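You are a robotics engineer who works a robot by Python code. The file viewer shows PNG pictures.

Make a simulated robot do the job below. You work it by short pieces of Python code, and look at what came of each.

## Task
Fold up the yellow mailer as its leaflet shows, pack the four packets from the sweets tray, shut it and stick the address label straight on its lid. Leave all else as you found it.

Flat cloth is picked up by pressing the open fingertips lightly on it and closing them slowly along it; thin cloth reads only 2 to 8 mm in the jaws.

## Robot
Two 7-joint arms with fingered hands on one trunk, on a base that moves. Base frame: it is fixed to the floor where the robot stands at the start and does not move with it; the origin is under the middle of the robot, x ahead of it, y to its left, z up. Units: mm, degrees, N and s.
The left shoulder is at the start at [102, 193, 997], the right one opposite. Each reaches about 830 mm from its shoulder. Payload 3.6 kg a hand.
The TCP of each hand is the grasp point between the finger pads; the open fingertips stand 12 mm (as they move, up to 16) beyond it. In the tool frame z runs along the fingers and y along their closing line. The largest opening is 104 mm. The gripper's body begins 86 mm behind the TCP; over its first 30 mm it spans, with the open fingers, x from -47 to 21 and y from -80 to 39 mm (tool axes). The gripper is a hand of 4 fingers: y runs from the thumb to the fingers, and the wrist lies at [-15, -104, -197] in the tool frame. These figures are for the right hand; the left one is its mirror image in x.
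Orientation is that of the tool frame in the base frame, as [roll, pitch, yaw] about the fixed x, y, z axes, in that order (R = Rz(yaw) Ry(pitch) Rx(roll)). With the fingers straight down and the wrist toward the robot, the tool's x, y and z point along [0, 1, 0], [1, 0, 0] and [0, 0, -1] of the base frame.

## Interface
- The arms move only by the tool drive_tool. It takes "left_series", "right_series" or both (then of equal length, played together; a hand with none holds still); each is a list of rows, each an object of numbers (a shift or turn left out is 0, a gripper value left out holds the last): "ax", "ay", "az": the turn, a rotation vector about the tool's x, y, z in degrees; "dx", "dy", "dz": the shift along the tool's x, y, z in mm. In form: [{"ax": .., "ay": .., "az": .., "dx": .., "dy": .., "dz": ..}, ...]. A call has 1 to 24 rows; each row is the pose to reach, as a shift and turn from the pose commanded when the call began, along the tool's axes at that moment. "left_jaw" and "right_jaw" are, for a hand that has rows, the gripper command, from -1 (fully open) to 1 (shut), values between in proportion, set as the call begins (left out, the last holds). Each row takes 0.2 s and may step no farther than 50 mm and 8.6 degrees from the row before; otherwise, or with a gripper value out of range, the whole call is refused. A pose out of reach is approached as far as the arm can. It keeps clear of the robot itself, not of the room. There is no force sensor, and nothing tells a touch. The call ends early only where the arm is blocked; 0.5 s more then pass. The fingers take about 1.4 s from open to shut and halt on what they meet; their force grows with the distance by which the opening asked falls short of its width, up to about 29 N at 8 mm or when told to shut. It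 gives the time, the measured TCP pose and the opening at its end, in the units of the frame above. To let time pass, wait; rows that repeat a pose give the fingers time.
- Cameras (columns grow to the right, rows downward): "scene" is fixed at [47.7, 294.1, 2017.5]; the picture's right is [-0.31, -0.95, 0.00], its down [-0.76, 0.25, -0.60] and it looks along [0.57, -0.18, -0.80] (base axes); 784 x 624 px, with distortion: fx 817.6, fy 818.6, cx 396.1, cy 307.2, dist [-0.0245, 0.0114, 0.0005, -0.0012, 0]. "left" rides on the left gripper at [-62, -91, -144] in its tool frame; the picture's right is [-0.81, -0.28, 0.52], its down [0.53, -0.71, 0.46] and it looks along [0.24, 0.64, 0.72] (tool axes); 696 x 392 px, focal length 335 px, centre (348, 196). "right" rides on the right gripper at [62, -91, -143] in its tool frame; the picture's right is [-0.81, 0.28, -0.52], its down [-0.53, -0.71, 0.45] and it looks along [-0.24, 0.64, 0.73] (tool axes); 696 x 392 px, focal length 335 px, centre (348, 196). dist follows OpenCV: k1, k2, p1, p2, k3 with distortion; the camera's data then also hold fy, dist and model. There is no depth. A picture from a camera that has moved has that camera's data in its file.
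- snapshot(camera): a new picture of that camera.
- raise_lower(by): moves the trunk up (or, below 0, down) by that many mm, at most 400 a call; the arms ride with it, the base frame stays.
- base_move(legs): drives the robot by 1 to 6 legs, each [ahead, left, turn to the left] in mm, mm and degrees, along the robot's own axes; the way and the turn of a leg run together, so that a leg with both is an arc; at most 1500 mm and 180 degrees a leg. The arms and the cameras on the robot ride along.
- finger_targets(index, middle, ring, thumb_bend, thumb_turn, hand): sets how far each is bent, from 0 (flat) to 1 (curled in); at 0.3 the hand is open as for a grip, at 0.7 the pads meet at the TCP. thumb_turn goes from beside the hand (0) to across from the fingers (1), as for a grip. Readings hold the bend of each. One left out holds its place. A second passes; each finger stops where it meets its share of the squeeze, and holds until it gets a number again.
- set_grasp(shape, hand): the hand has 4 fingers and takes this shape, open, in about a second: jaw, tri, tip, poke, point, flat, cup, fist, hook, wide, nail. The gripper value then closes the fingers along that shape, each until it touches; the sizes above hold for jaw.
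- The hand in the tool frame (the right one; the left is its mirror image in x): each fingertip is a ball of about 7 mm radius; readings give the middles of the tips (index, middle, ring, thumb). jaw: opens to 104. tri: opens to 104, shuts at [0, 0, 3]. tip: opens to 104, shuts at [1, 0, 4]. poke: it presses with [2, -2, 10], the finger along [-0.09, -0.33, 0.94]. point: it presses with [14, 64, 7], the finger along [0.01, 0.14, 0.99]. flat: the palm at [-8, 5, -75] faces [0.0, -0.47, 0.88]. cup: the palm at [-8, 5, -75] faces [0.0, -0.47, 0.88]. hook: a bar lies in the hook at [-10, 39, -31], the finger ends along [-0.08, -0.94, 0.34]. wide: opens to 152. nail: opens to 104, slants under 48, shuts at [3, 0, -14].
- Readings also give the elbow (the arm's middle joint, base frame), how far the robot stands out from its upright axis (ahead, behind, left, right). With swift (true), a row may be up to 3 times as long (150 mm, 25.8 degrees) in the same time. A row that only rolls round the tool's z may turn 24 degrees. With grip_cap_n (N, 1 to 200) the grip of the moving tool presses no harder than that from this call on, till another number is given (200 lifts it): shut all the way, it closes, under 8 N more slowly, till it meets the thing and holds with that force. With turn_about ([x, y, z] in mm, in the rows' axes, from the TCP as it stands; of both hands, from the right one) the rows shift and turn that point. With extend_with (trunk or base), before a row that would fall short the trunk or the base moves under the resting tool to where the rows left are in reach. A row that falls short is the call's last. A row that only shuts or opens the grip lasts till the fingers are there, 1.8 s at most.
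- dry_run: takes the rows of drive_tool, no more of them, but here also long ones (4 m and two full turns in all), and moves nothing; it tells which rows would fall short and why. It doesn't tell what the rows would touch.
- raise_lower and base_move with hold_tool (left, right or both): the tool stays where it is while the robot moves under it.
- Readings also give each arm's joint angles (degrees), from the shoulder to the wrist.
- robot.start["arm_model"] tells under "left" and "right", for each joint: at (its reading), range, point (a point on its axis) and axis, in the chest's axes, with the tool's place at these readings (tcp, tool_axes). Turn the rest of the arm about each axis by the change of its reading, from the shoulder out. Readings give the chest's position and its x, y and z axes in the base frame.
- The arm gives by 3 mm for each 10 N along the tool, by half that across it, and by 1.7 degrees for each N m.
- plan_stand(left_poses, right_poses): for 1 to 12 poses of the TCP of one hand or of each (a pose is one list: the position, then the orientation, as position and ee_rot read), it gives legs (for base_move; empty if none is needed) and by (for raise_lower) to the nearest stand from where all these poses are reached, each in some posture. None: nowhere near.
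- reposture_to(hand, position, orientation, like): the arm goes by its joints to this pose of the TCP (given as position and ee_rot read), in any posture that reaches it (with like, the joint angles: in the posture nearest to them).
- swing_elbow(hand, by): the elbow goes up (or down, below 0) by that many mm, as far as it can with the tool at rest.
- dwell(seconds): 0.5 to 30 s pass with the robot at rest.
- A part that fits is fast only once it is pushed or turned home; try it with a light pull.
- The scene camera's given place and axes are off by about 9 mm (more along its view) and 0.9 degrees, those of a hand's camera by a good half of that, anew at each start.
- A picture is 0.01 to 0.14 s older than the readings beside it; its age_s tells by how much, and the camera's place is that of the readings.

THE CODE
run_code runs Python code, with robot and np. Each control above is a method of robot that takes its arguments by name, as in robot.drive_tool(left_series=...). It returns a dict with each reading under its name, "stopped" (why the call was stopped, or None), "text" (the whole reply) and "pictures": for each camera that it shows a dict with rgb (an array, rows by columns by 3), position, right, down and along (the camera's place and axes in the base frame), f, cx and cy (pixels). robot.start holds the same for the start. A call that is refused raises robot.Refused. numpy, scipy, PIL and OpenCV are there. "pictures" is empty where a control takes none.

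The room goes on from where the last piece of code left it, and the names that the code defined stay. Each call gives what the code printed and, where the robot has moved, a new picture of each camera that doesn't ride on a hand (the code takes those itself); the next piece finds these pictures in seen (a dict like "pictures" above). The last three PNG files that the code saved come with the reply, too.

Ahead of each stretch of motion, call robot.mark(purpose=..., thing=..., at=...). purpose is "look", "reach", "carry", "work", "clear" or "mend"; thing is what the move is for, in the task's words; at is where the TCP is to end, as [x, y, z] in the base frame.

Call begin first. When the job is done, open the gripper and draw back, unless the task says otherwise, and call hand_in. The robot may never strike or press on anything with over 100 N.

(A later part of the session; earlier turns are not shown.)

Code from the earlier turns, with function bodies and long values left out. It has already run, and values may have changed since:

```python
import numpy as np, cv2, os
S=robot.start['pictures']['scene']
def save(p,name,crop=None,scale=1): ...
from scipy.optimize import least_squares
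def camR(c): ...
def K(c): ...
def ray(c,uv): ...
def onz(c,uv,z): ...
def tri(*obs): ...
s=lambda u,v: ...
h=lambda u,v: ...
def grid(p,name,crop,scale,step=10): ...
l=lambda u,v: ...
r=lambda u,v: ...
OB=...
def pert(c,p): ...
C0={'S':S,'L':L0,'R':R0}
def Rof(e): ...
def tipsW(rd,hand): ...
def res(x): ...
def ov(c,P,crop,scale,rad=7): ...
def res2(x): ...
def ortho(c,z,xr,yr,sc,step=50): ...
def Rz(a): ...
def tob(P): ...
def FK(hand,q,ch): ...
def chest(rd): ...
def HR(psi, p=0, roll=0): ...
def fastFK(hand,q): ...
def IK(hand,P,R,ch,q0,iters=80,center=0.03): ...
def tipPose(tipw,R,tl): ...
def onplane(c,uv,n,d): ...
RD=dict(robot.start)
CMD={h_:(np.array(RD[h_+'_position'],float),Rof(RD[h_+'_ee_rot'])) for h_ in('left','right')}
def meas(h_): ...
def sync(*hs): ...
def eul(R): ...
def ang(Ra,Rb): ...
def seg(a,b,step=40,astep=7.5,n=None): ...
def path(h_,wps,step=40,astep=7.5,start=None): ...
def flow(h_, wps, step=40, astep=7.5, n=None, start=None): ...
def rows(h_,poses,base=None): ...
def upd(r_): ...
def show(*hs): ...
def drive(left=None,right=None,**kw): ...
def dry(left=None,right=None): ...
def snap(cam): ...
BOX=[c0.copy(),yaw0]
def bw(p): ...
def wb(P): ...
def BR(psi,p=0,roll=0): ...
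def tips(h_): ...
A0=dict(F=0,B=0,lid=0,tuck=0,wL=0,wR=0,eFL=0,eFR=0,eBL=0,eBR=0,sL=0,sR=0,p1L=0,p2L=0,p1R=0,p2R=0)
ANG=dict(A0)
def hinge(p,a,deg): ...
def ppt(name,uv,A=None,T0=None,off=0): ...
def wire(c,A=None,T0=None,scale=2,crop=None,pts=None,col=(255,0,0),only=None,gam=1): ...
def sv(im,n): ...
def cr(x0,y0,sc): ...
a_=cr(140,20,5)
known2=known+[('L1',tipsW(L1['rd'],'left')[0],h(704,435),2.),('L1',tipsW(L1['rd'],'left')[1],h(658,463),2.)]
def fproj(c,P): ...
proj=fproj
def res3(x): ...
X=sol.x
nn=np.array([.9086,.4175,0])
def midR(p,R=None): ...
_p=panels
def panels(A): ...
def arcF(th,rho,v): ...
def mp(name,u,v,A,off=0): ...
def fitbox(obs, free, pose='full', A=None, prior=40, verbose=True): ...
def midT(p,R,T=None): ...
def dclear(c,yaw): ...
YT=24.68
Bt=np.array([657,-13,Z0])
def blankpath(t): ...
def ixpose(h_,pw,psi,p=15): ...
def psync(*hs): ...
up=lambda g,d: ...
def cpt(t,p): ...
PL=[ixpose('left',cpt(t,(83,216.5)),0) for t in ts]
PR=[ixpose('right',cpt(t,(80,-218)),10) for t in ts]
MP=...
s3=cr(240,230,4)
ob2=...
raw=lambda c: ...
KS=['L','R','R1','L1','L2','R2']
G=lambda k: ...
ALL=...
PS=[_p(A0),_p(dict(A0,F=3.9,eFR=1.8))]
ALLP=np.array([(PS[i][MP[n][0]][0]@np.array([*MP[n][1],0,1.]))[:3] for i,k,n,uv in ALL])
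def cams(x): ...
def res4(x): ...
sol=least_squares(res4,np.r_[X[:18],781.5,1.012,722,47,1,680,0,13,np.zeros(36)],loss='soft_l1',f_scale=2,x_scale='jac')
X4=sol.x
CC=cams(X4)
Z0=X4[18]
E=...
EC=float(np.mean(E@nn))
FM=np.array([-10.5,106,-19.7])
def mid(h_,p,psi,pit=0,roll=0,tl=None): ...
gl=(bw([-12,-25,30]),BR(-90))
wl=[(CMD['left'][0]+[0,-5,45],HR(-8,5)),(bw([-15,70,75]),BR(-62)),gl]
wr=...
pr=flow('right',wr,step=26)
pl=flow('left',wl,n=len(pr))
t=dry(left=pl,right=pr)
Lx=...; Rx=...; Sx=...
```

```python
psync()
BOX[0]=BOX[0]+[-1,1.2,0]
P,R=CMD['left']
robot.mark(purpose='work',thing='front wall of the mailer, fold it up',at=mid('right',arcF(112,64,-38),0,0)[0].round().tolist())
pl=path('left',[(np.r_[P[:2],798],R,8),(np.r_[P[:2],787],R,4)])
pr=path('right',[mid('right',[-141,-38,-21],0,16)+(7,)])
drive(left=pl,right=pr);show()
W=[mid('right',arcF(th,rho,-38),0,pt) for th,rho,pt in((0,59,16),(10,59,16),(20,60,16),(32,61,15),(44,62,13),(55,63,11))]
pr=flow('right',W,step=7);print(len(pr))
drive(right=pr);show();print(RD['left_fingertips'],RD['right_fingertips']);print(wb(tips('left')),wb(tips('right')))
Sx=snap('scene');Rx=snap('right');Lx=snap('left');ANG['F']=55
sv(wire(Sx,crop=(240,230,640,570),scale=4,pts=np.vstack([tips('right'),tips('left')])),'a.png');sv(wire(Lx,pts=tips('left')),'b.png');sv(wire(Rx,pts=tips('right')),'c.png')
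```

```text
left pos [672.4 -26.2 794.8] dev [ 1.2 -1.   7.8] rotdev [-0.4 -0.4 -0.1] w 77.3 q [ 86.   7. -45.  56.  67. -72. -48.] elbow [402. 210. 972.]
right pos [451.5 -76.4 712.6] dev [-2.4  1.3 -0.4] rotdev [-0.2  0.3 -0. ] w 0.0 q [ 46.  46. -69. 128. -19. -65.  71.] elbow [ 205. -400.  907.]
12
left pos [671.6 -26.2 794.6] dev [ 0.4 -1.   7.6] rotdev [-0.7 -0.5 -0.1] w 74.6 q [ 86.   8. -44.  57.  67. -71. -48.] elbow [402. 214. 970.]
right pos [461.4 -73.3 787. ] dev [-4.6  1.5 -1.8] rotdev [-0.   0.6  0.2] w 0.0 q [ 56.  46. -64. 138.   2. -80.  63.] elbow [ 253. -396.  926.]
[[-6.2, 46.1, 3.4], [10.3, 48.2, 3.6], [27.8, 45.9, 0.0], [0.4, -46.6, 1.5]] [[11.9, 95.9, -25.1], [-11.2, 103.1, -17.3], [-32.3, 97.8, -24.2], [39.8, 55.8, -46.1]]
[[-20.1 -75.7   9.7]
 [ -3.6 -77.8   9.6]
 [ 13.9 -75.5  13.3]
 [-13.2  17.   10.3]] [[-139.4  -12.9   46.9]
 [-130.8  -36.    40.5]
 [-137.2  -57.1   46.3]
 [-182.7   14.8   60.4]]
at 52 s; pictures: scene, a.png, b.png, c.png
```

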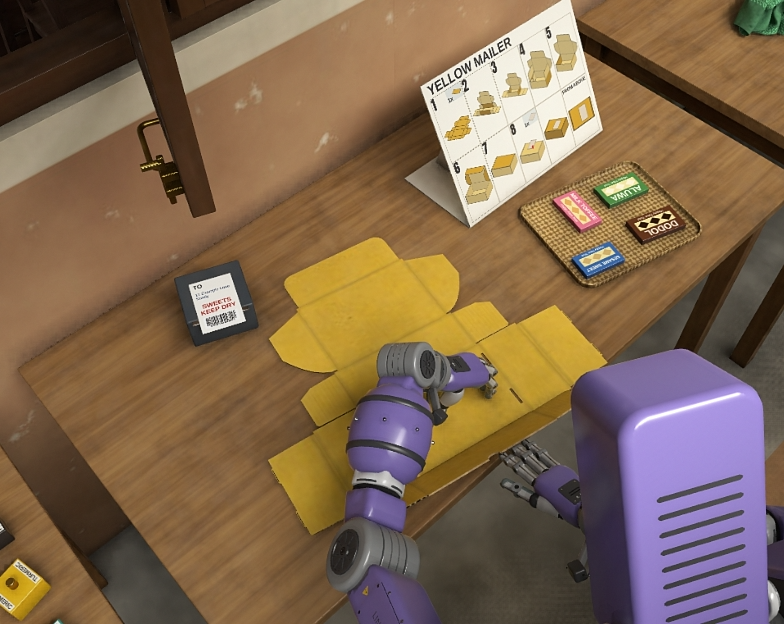

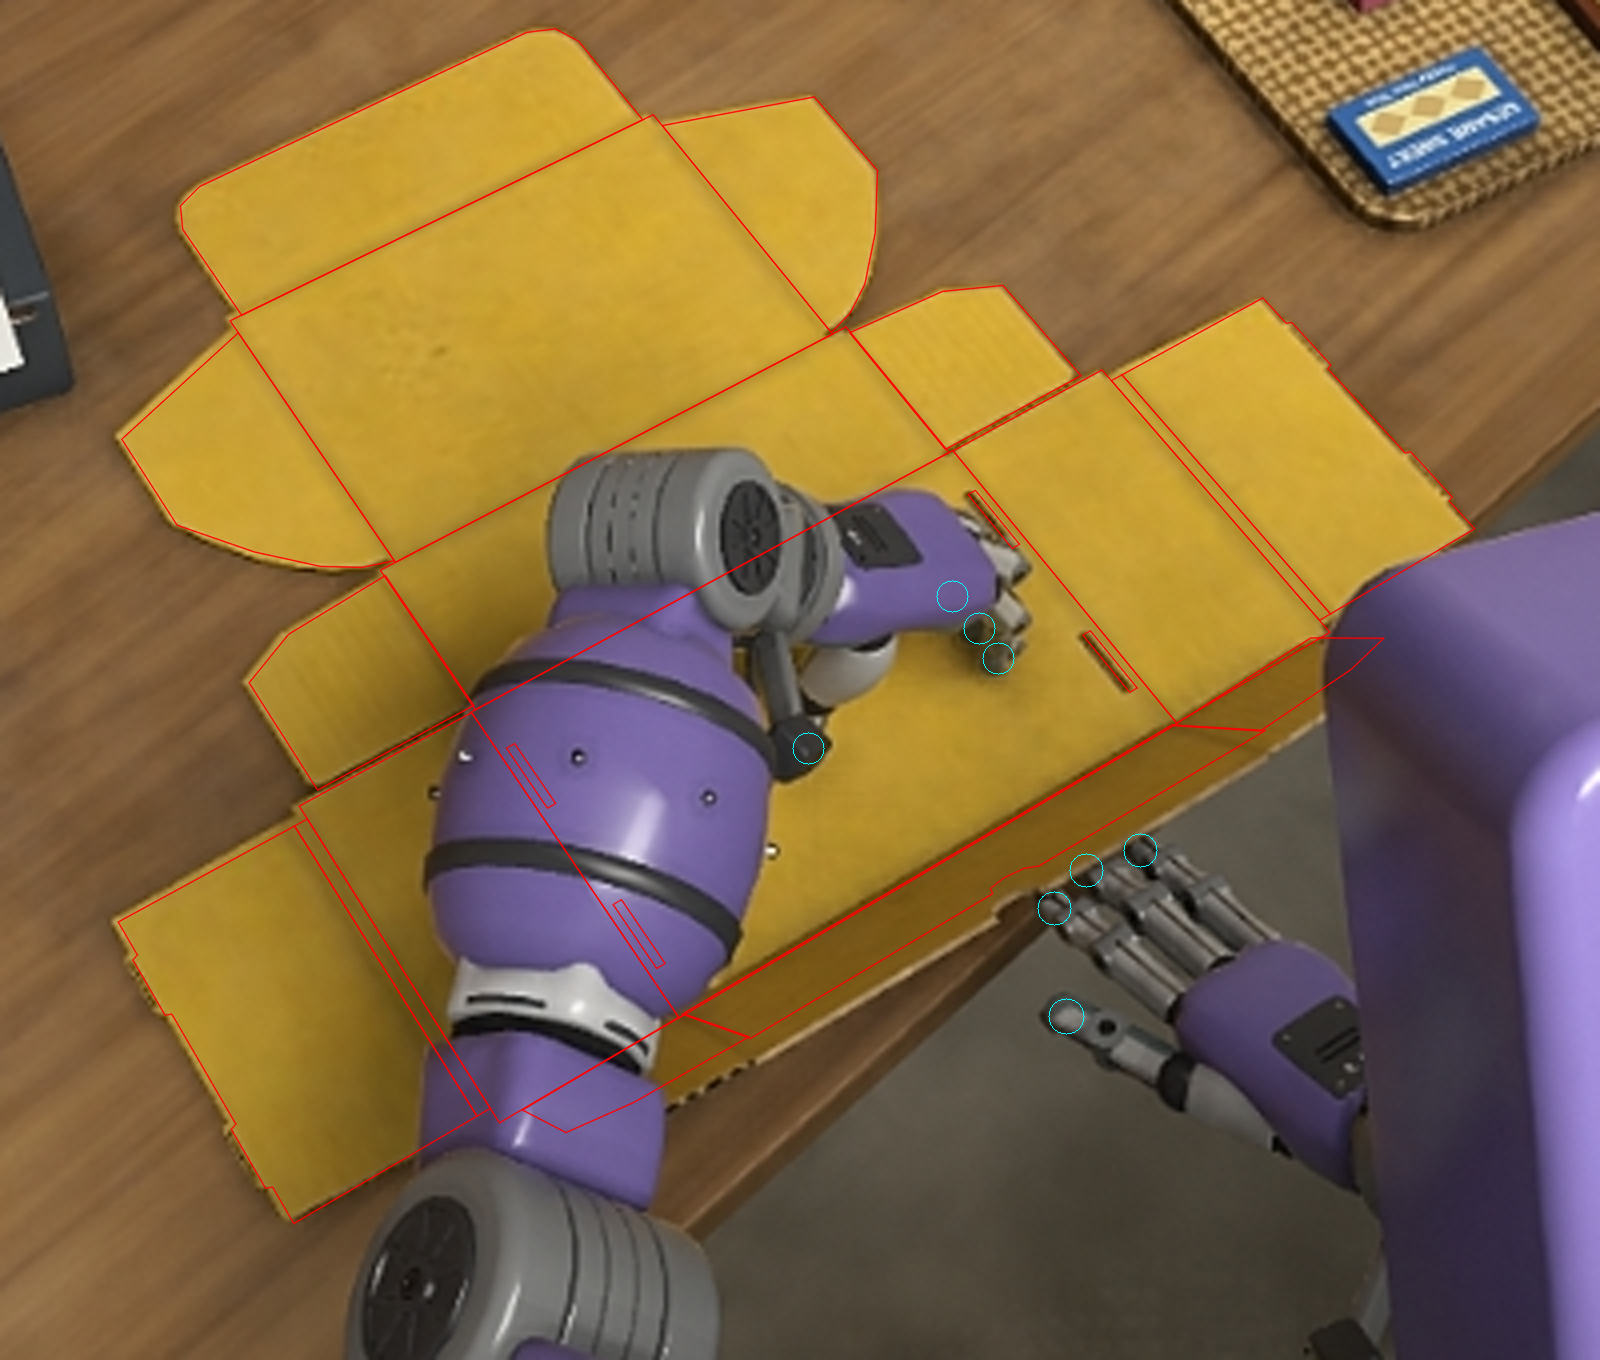

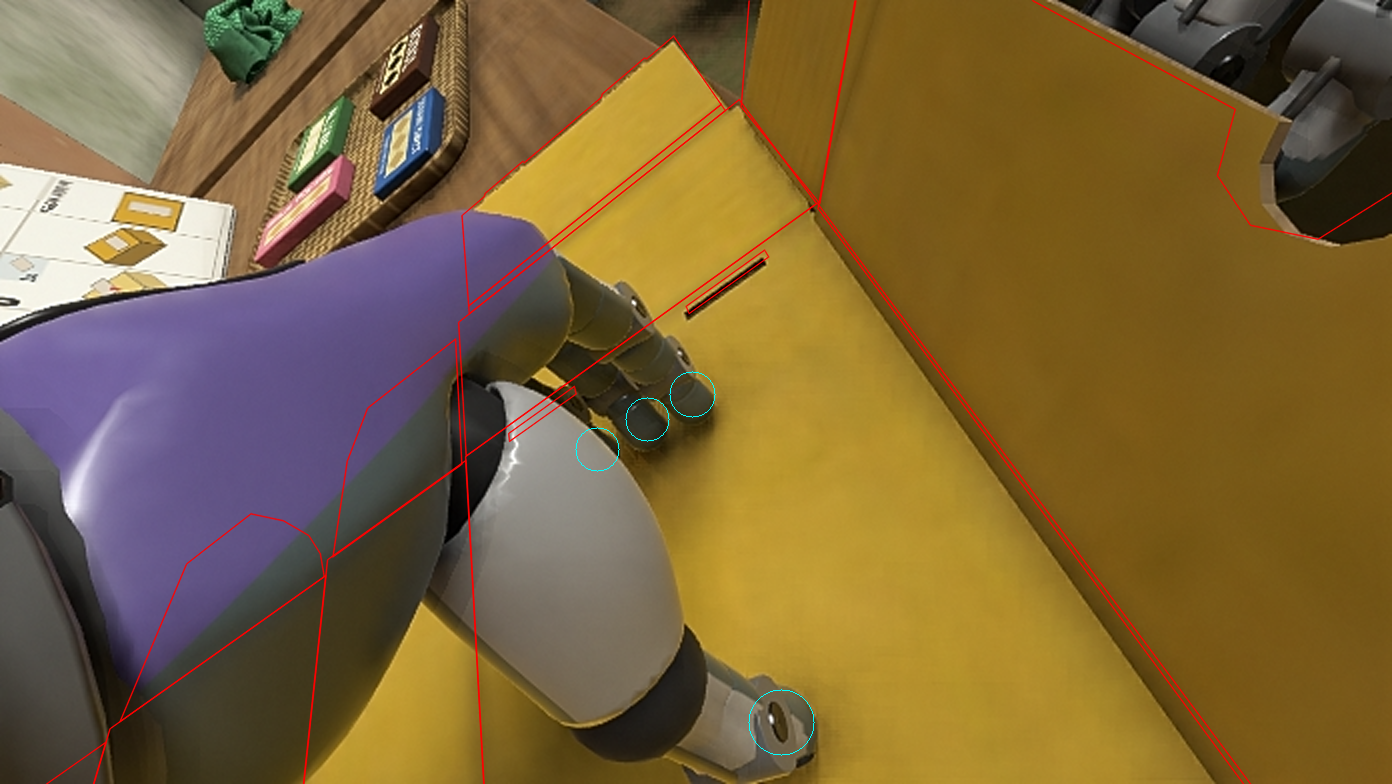

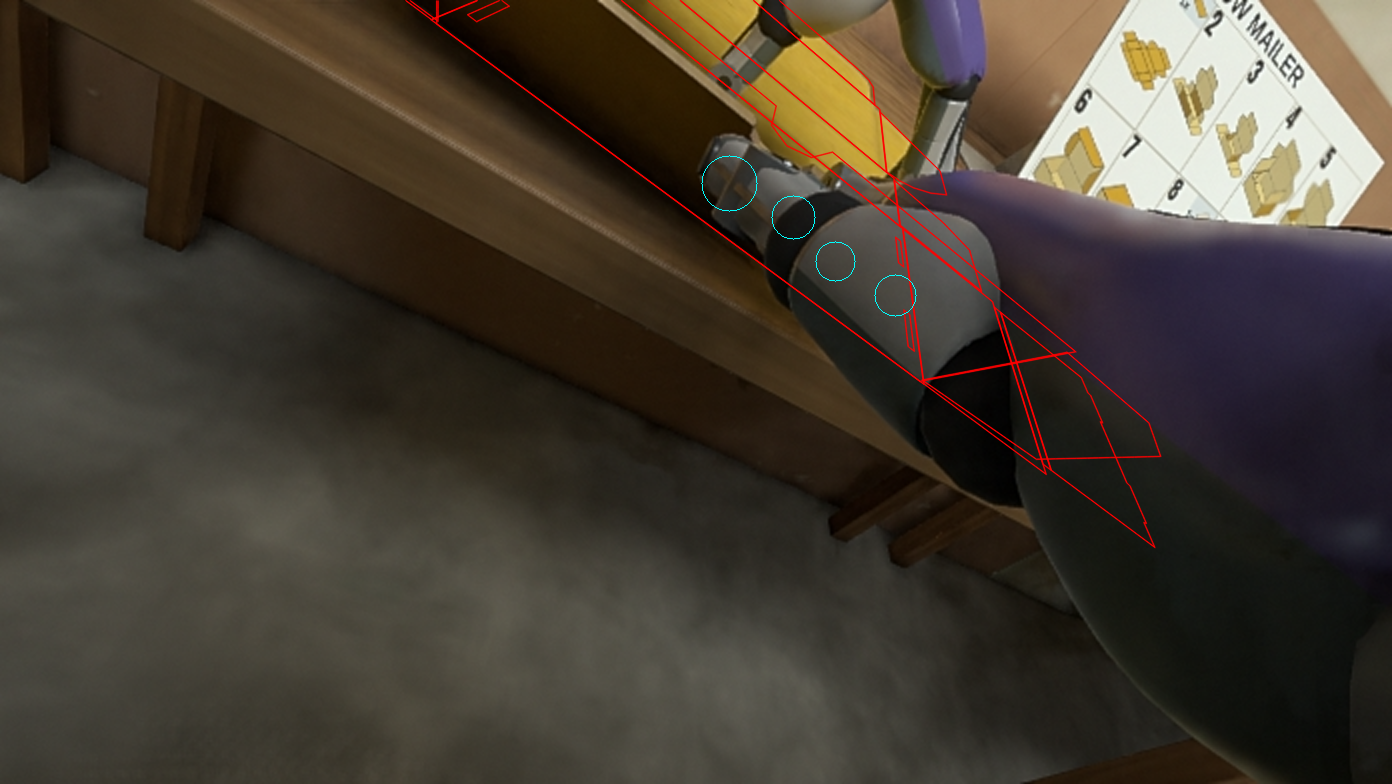

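```python
W=[mid('right',arcF(th,rho,-38),0,pt) for th,rho,pt in((68,65,9),(80,66,6),(92,66,3),(105,66,0),(118,66,0))]
pr=flow('right',W,step=8);print(len(pr))
drive(right=pr);show();print(RD['left_fingertips'],RD['right_fingertips']);print(wb(tips('left')),wb(tips('right')))
Sx=snap('scene');Rx=snap('right');Lx=snap('left');ANG['F']=112
sv(wire(Sx,crop=(240,230,640,570),scale=4,pts=np.vstack([tips('right'),tips('left')])),'a.png');sv(wire(Lx,pts=tips('left')),'b.png');sv(wire(Rx,pts=tips('right')),'c.png')
```

```text
10
left pos [672.1 -26.9 794.6] dev [ 0.9 -1.7  7.6] rotdev [-0.6 -0.6 -0. ] w 76.9 q [ 86.   7. -45.  56.  67. -71. -48.] elbow [403. 209. 973.]
right pos [520.4 -59.5 825.5] dev [-4.8  0.7  1.9] rotdev [ 0.1 -0.3 -0. ] w 0.0 q [ 72.  36. -58. 127.  26. -89.  54.] elbow [ 321. -355.  938.]
[[-6.2, 46.1, 3.4], [11.1, 46.7, 4.1], [27.8, 45.9, 0.0], [-0.2, -48.5, 2.9]] [[11.9, 95.9, -25.1], [-10.1, 108.0, -24.1], [-32.3, 97.8, -24.2], [39.8, 55.8, -46.1]]
[[-19.7 -76.5   9.6]
 [ -2.4 -77.1   9. ]
 [ 14.3 -76.3  13.2]
 [-13.6  18.1   9. ]] [[ -72.8  -13.9   69. ]
 [ -60.7  -35.9   68.1]
 [ -70.9  -58.1   68.1]
 [-113.    14.1   89.8]]
at 55 s; pictures: scene, a.png, b.png, c.png
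```

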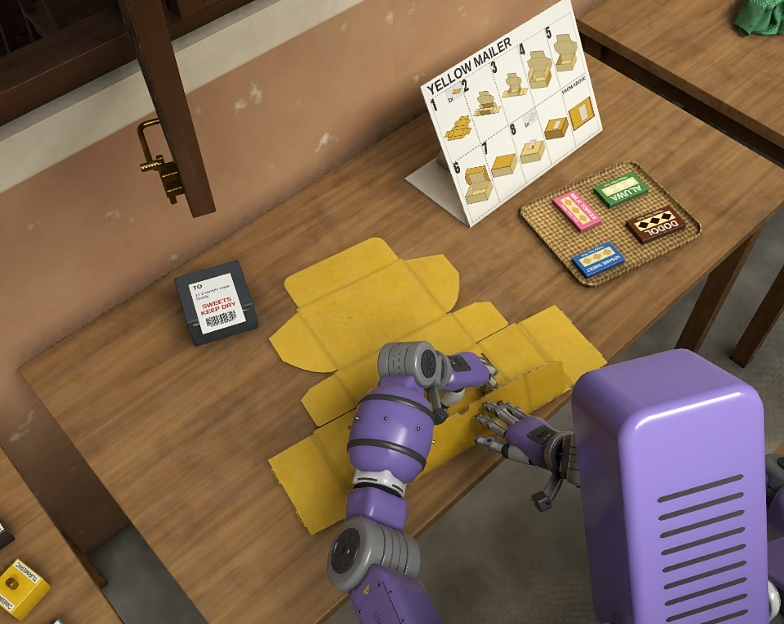

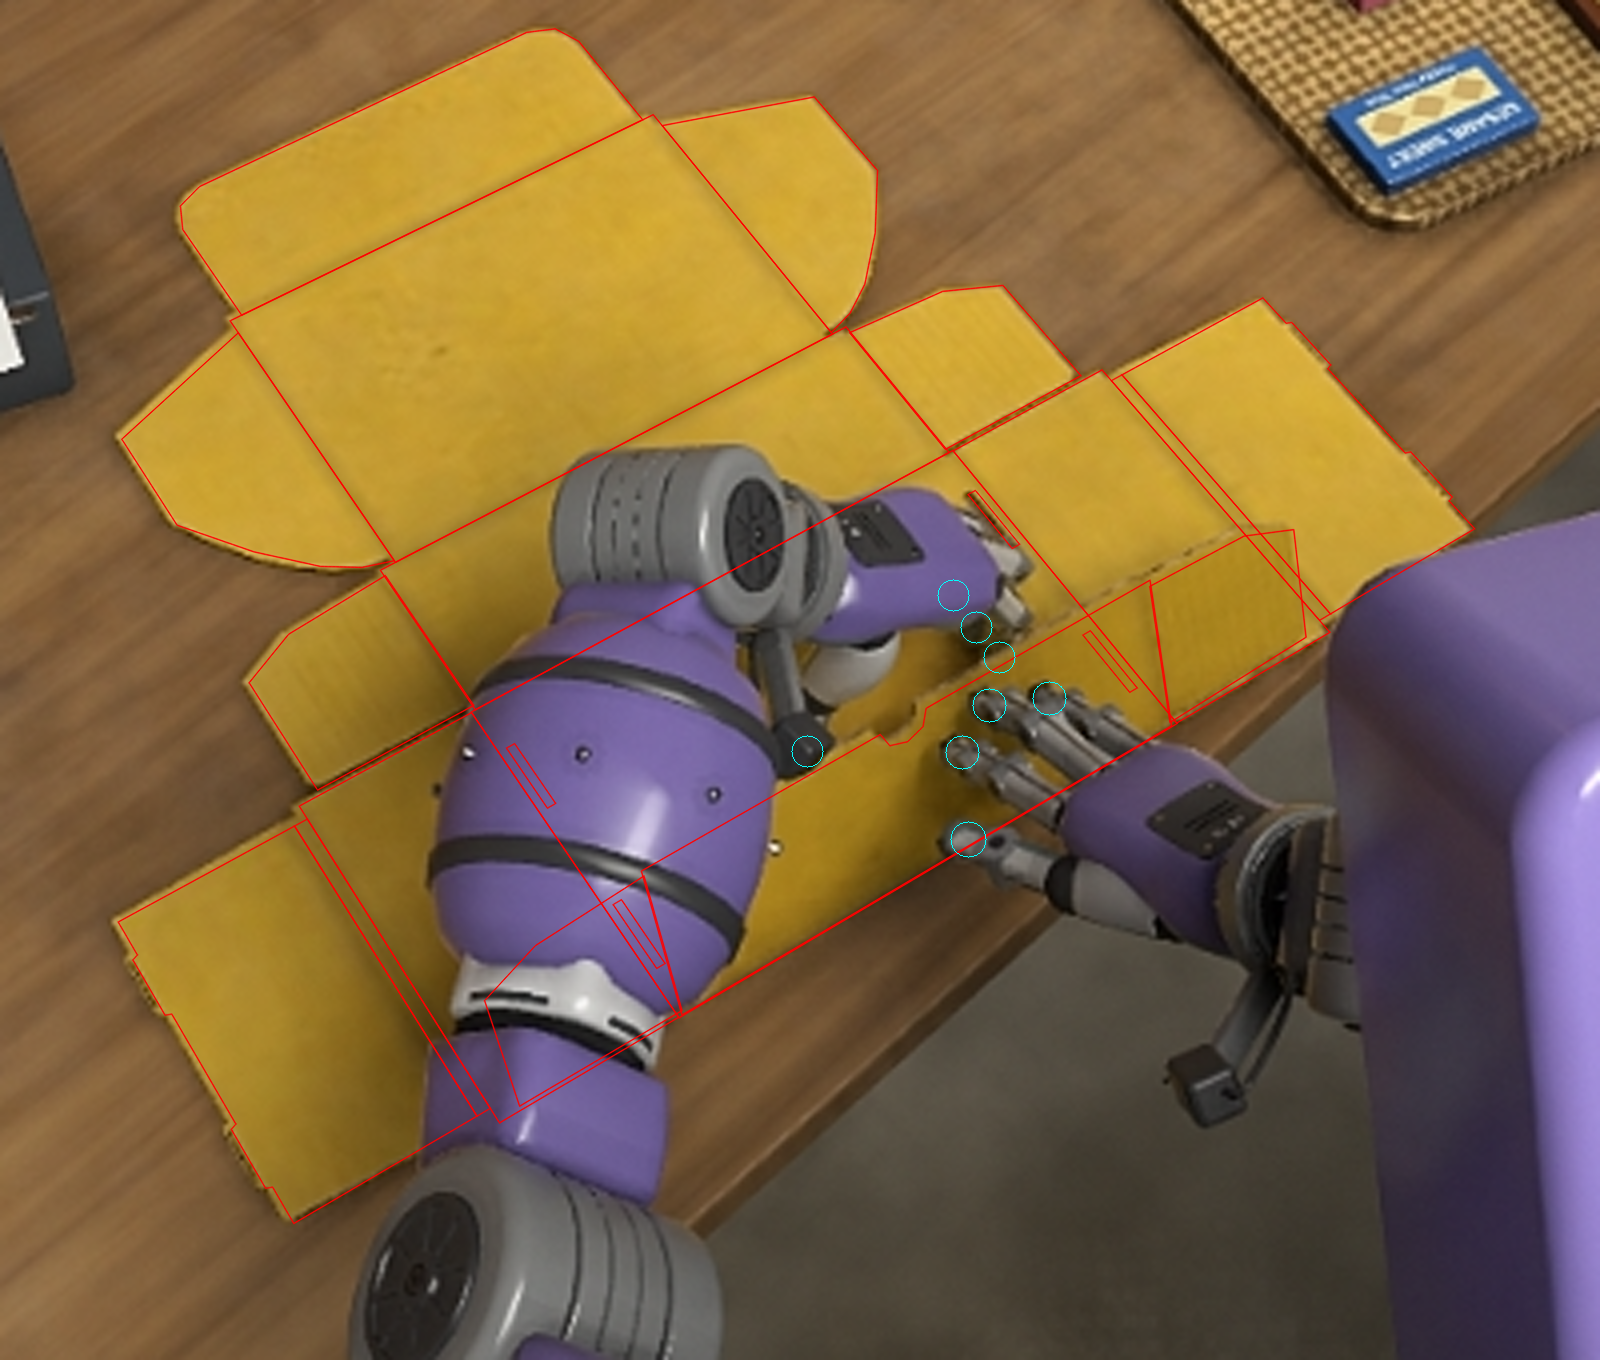

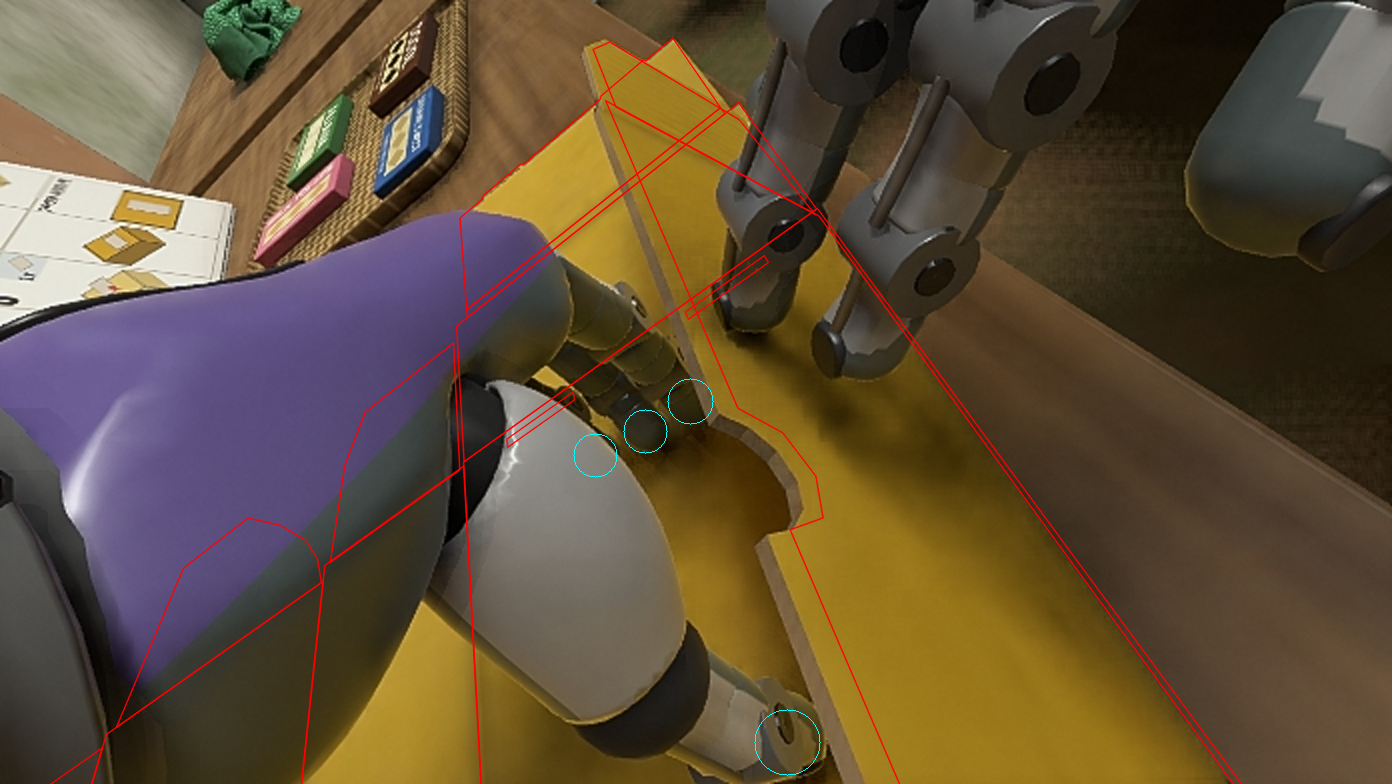

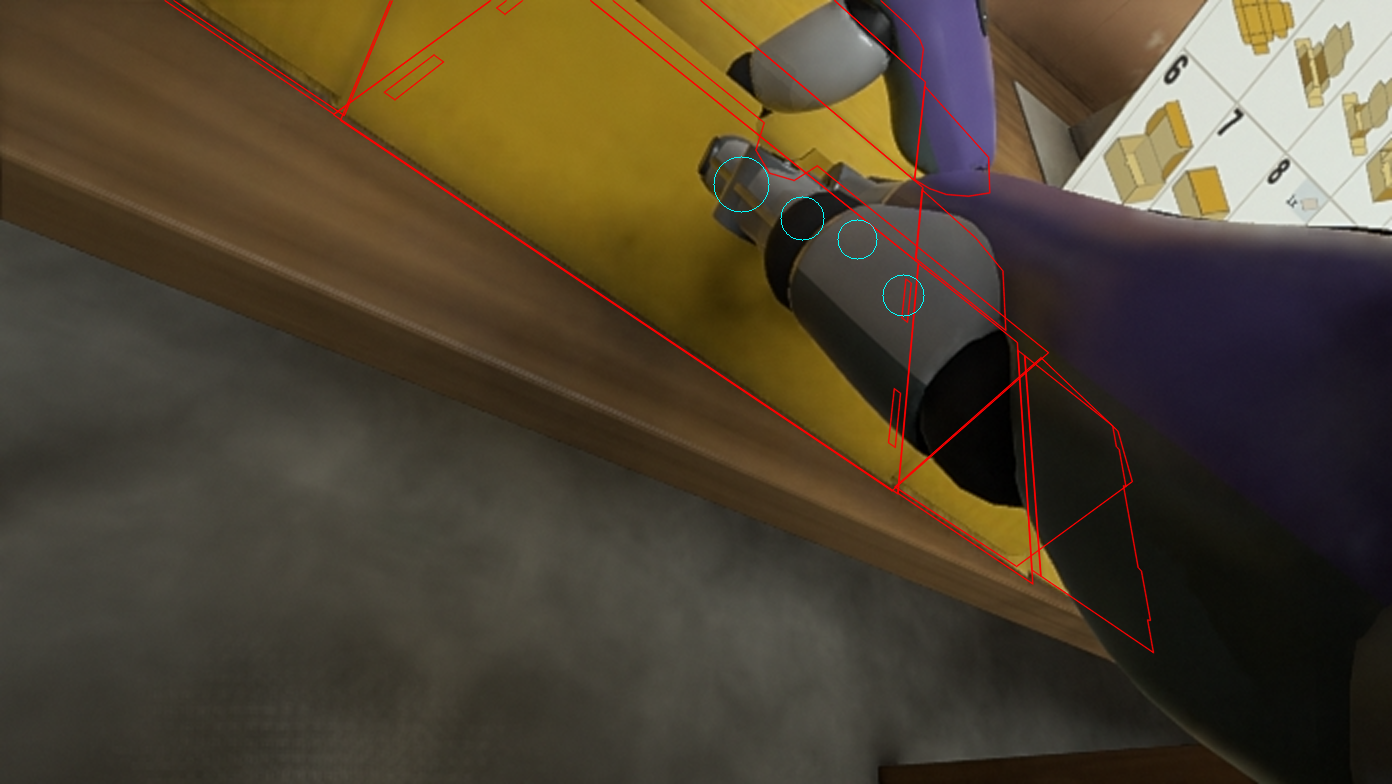

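```python
Lmax=Lx
a,T0,yw=fitbox([(Lx,'F',(-162,-11),h(706,420)),(Lx,'F',(-162,11),h(756,546)),(Lx,'F',(-162,-122),h(594,110))],['F'],pose='none')
robot.mark(purpose='clear',thing='front wall of the mailer',at=mid('right',[-108,-38,70],0,0)[0].round().tolist())
drive(right=flow('right',[mid('right',arcF(100,66,-38),0,0),mid('right',arcF(85,67,-38),0,0),mid('right',[-110,-38,70],0,0)],step=11));show('right');print(wb(tips('right')))
Sx=snap('scene');Rx=snap('right');Lx=snap('left');ANG['F']=90
sv(wire(Sx,crop=(240,230,640,570),scale=4),'a.png');sv(wire(Lx),'b.png');sv(wire(Rx),'c.png')
```

```text
pos [680.1   5.1 783. ] roll,pitch [-0.  0.] yaw 13.53 {'F': (114.5, 1.1)}
res [2.4 1.1 1.1]
right pos [470.5 -71.7 832.9] dev [-4.2  0.9  0.5] rotdev [-0.  -0.2 -0. ] w 0.0 q [ 68.  40. -58. 138.  24. -94.  58.] elbow [ 302. -374.  938.]
[[-124.1  -13.7   76.2]
 [-116.   -36.8   67.6]
 [-122.2  -57.9   75.4]
 [-164.2   14.2   97. ]]
at 56 s; pictures: scene, a.png, b.png, c.png
```

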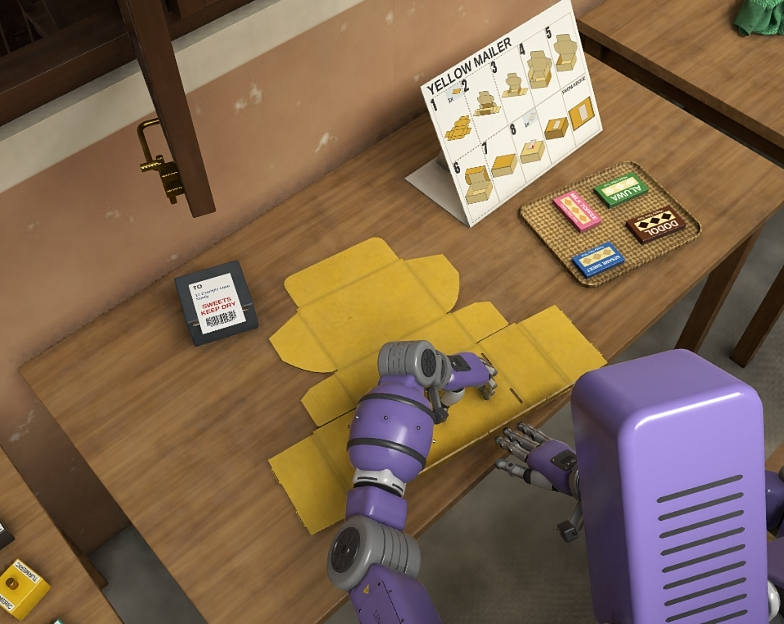

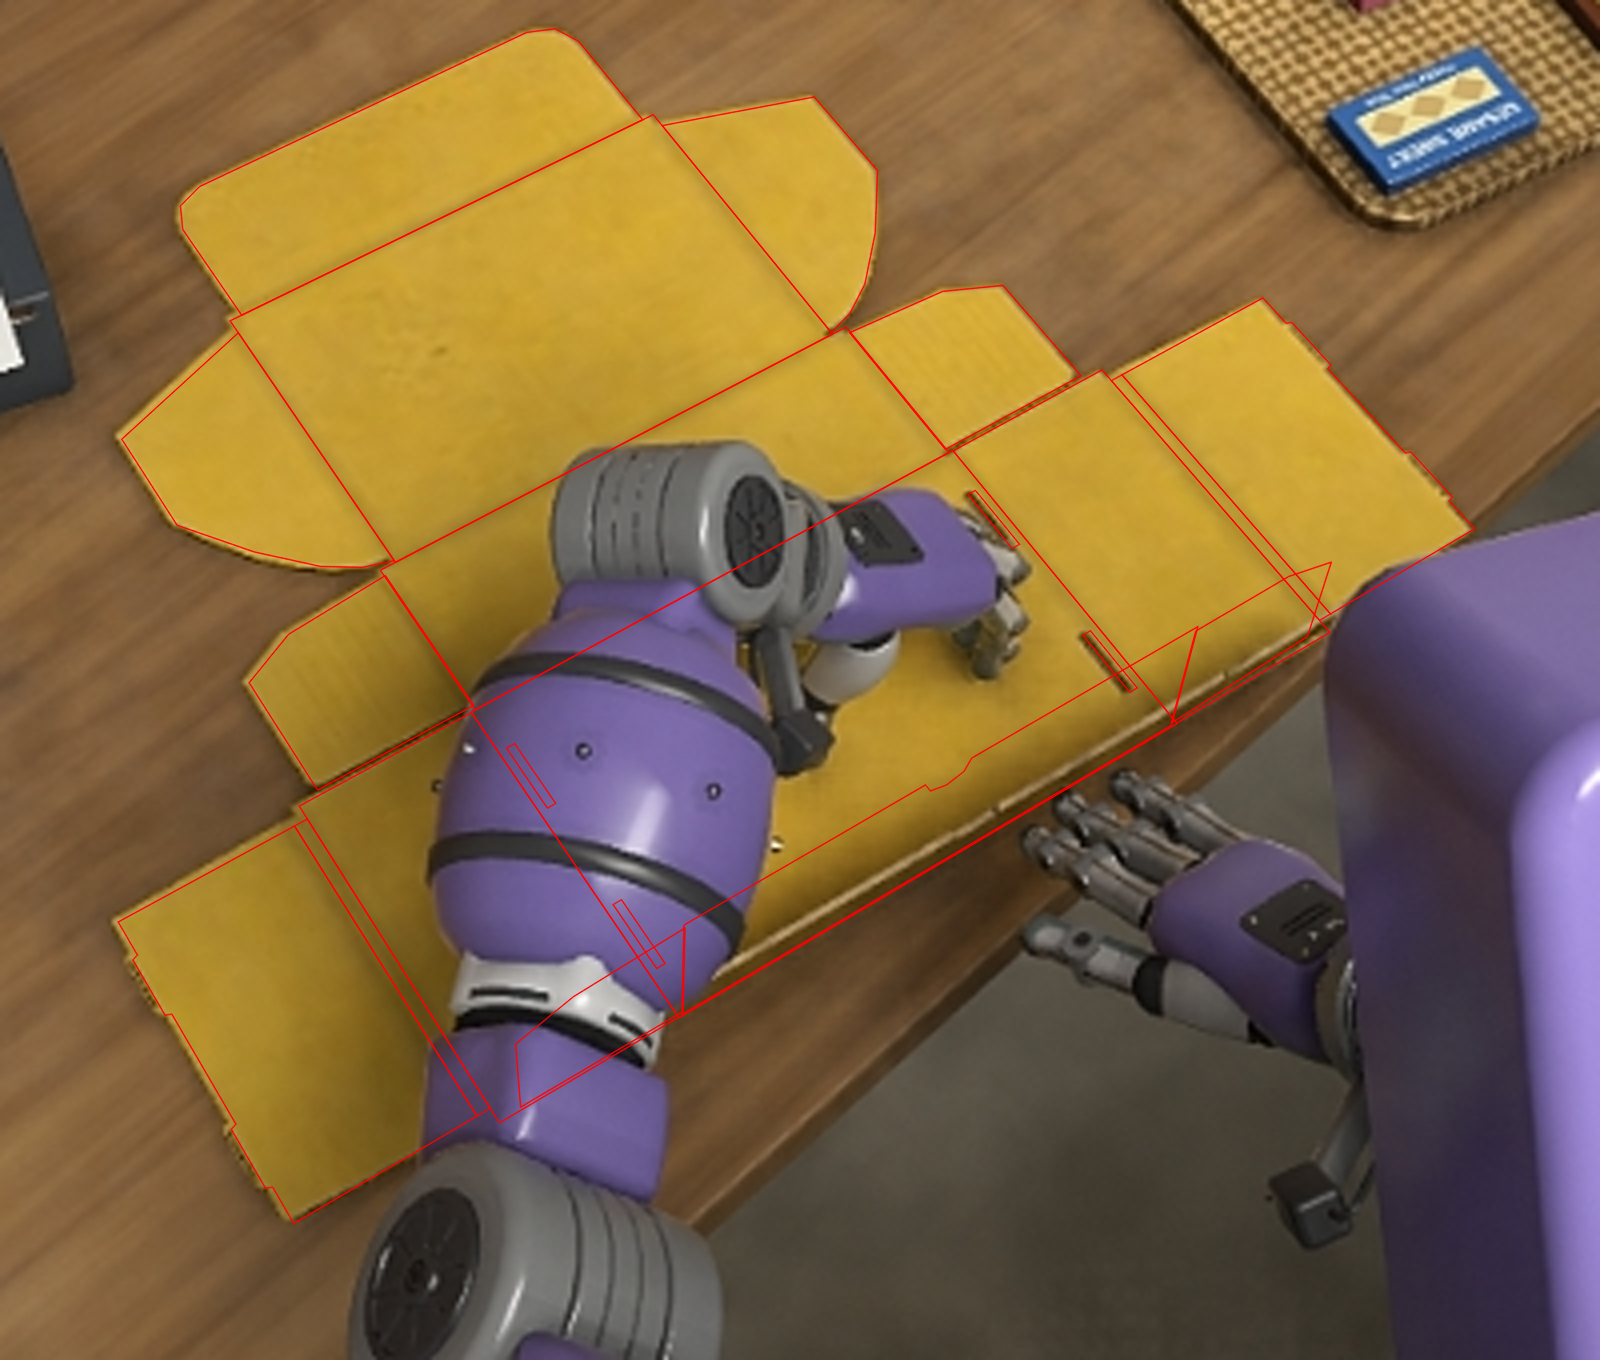

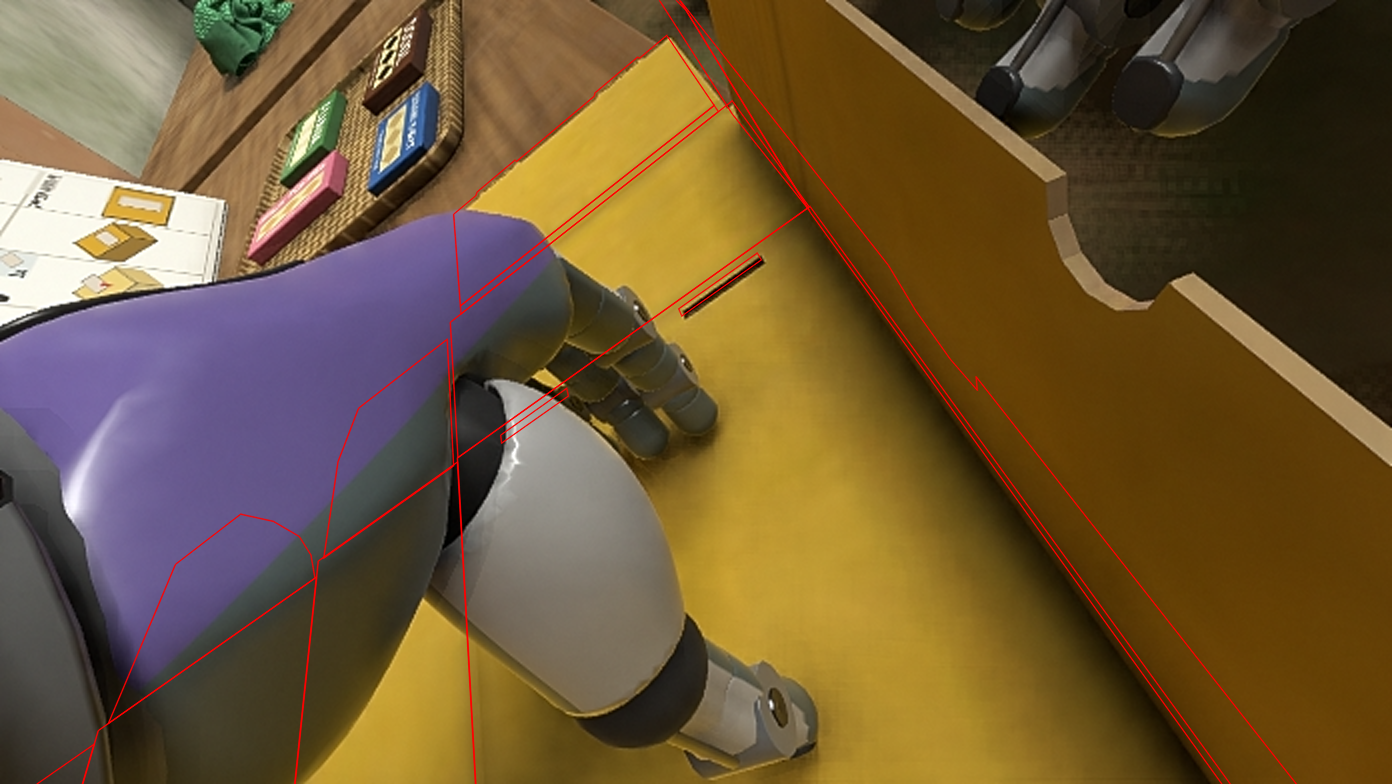

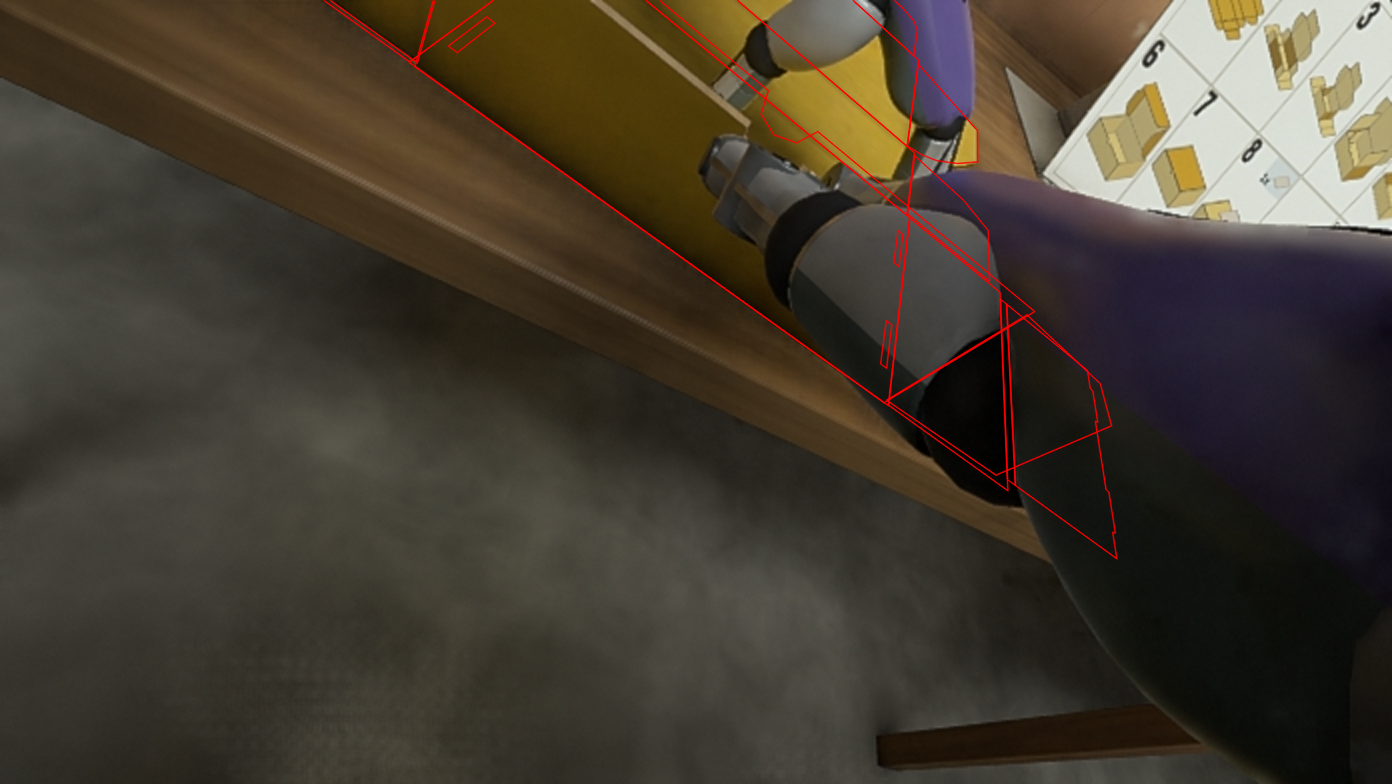

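```python
print(RD['right_fingertips'])
a,T0,yw=fitbox([(Lx,'F',(-162,-11),h(1046,184)),(Lx,'F',(-162,11),h(1171,284))],['F'],pose='none')
drive(right=flow('right',[mid('right',[-135,-38,60],0,0),mid('right',[-148,-38,50],0,0)],step=10));show('right');print(wb(tips('right')),RD['right_fingertips'])
Sx=snap('scene');Rx=snap('right');Lx=snap('left');ANG['F']=60
sv(wire(Sx,crop=(240,230,640,570),scale=4),'a.png');sv(wire(Lx),'b.png');sv(wire(Rx),'c.png')
```

```text
[[11.9, 95.9, -25.1], [-11.1, 104.0, -16.4], [-32.3, 97.8, -24.2], [39.8, 55.8, -46.1]]
pos [677.8   6.6 782. ] roll,pitch [-0. -0.] yaw 13.82 {'F': (73.9, 0.8)}
res [0.7 0.5]
right pos [434.2 -78.7 813.7] dev [-3.7  3.   1.3] rotdev [-0.  -0.3  0.1] w 0.0 q [ 63.  44. -62. 143.  18. -93.  61.] elbow [ 275. -391.  934.]
[[-161.1  -11.7   57.2]
 [-150.5  -34.4   51.1]
 [-159.1  -55.9   56.4]
 [-201.3   16.2   77.9]] [[11.9, 95.9, -25.1], [-10.8, 106.4, -18.9], [-32.3, 97.8, -24.2], [39.8, 55.8, -46.1]]
at 58 s; pictures: scene, a.png, b.png, c.png
```

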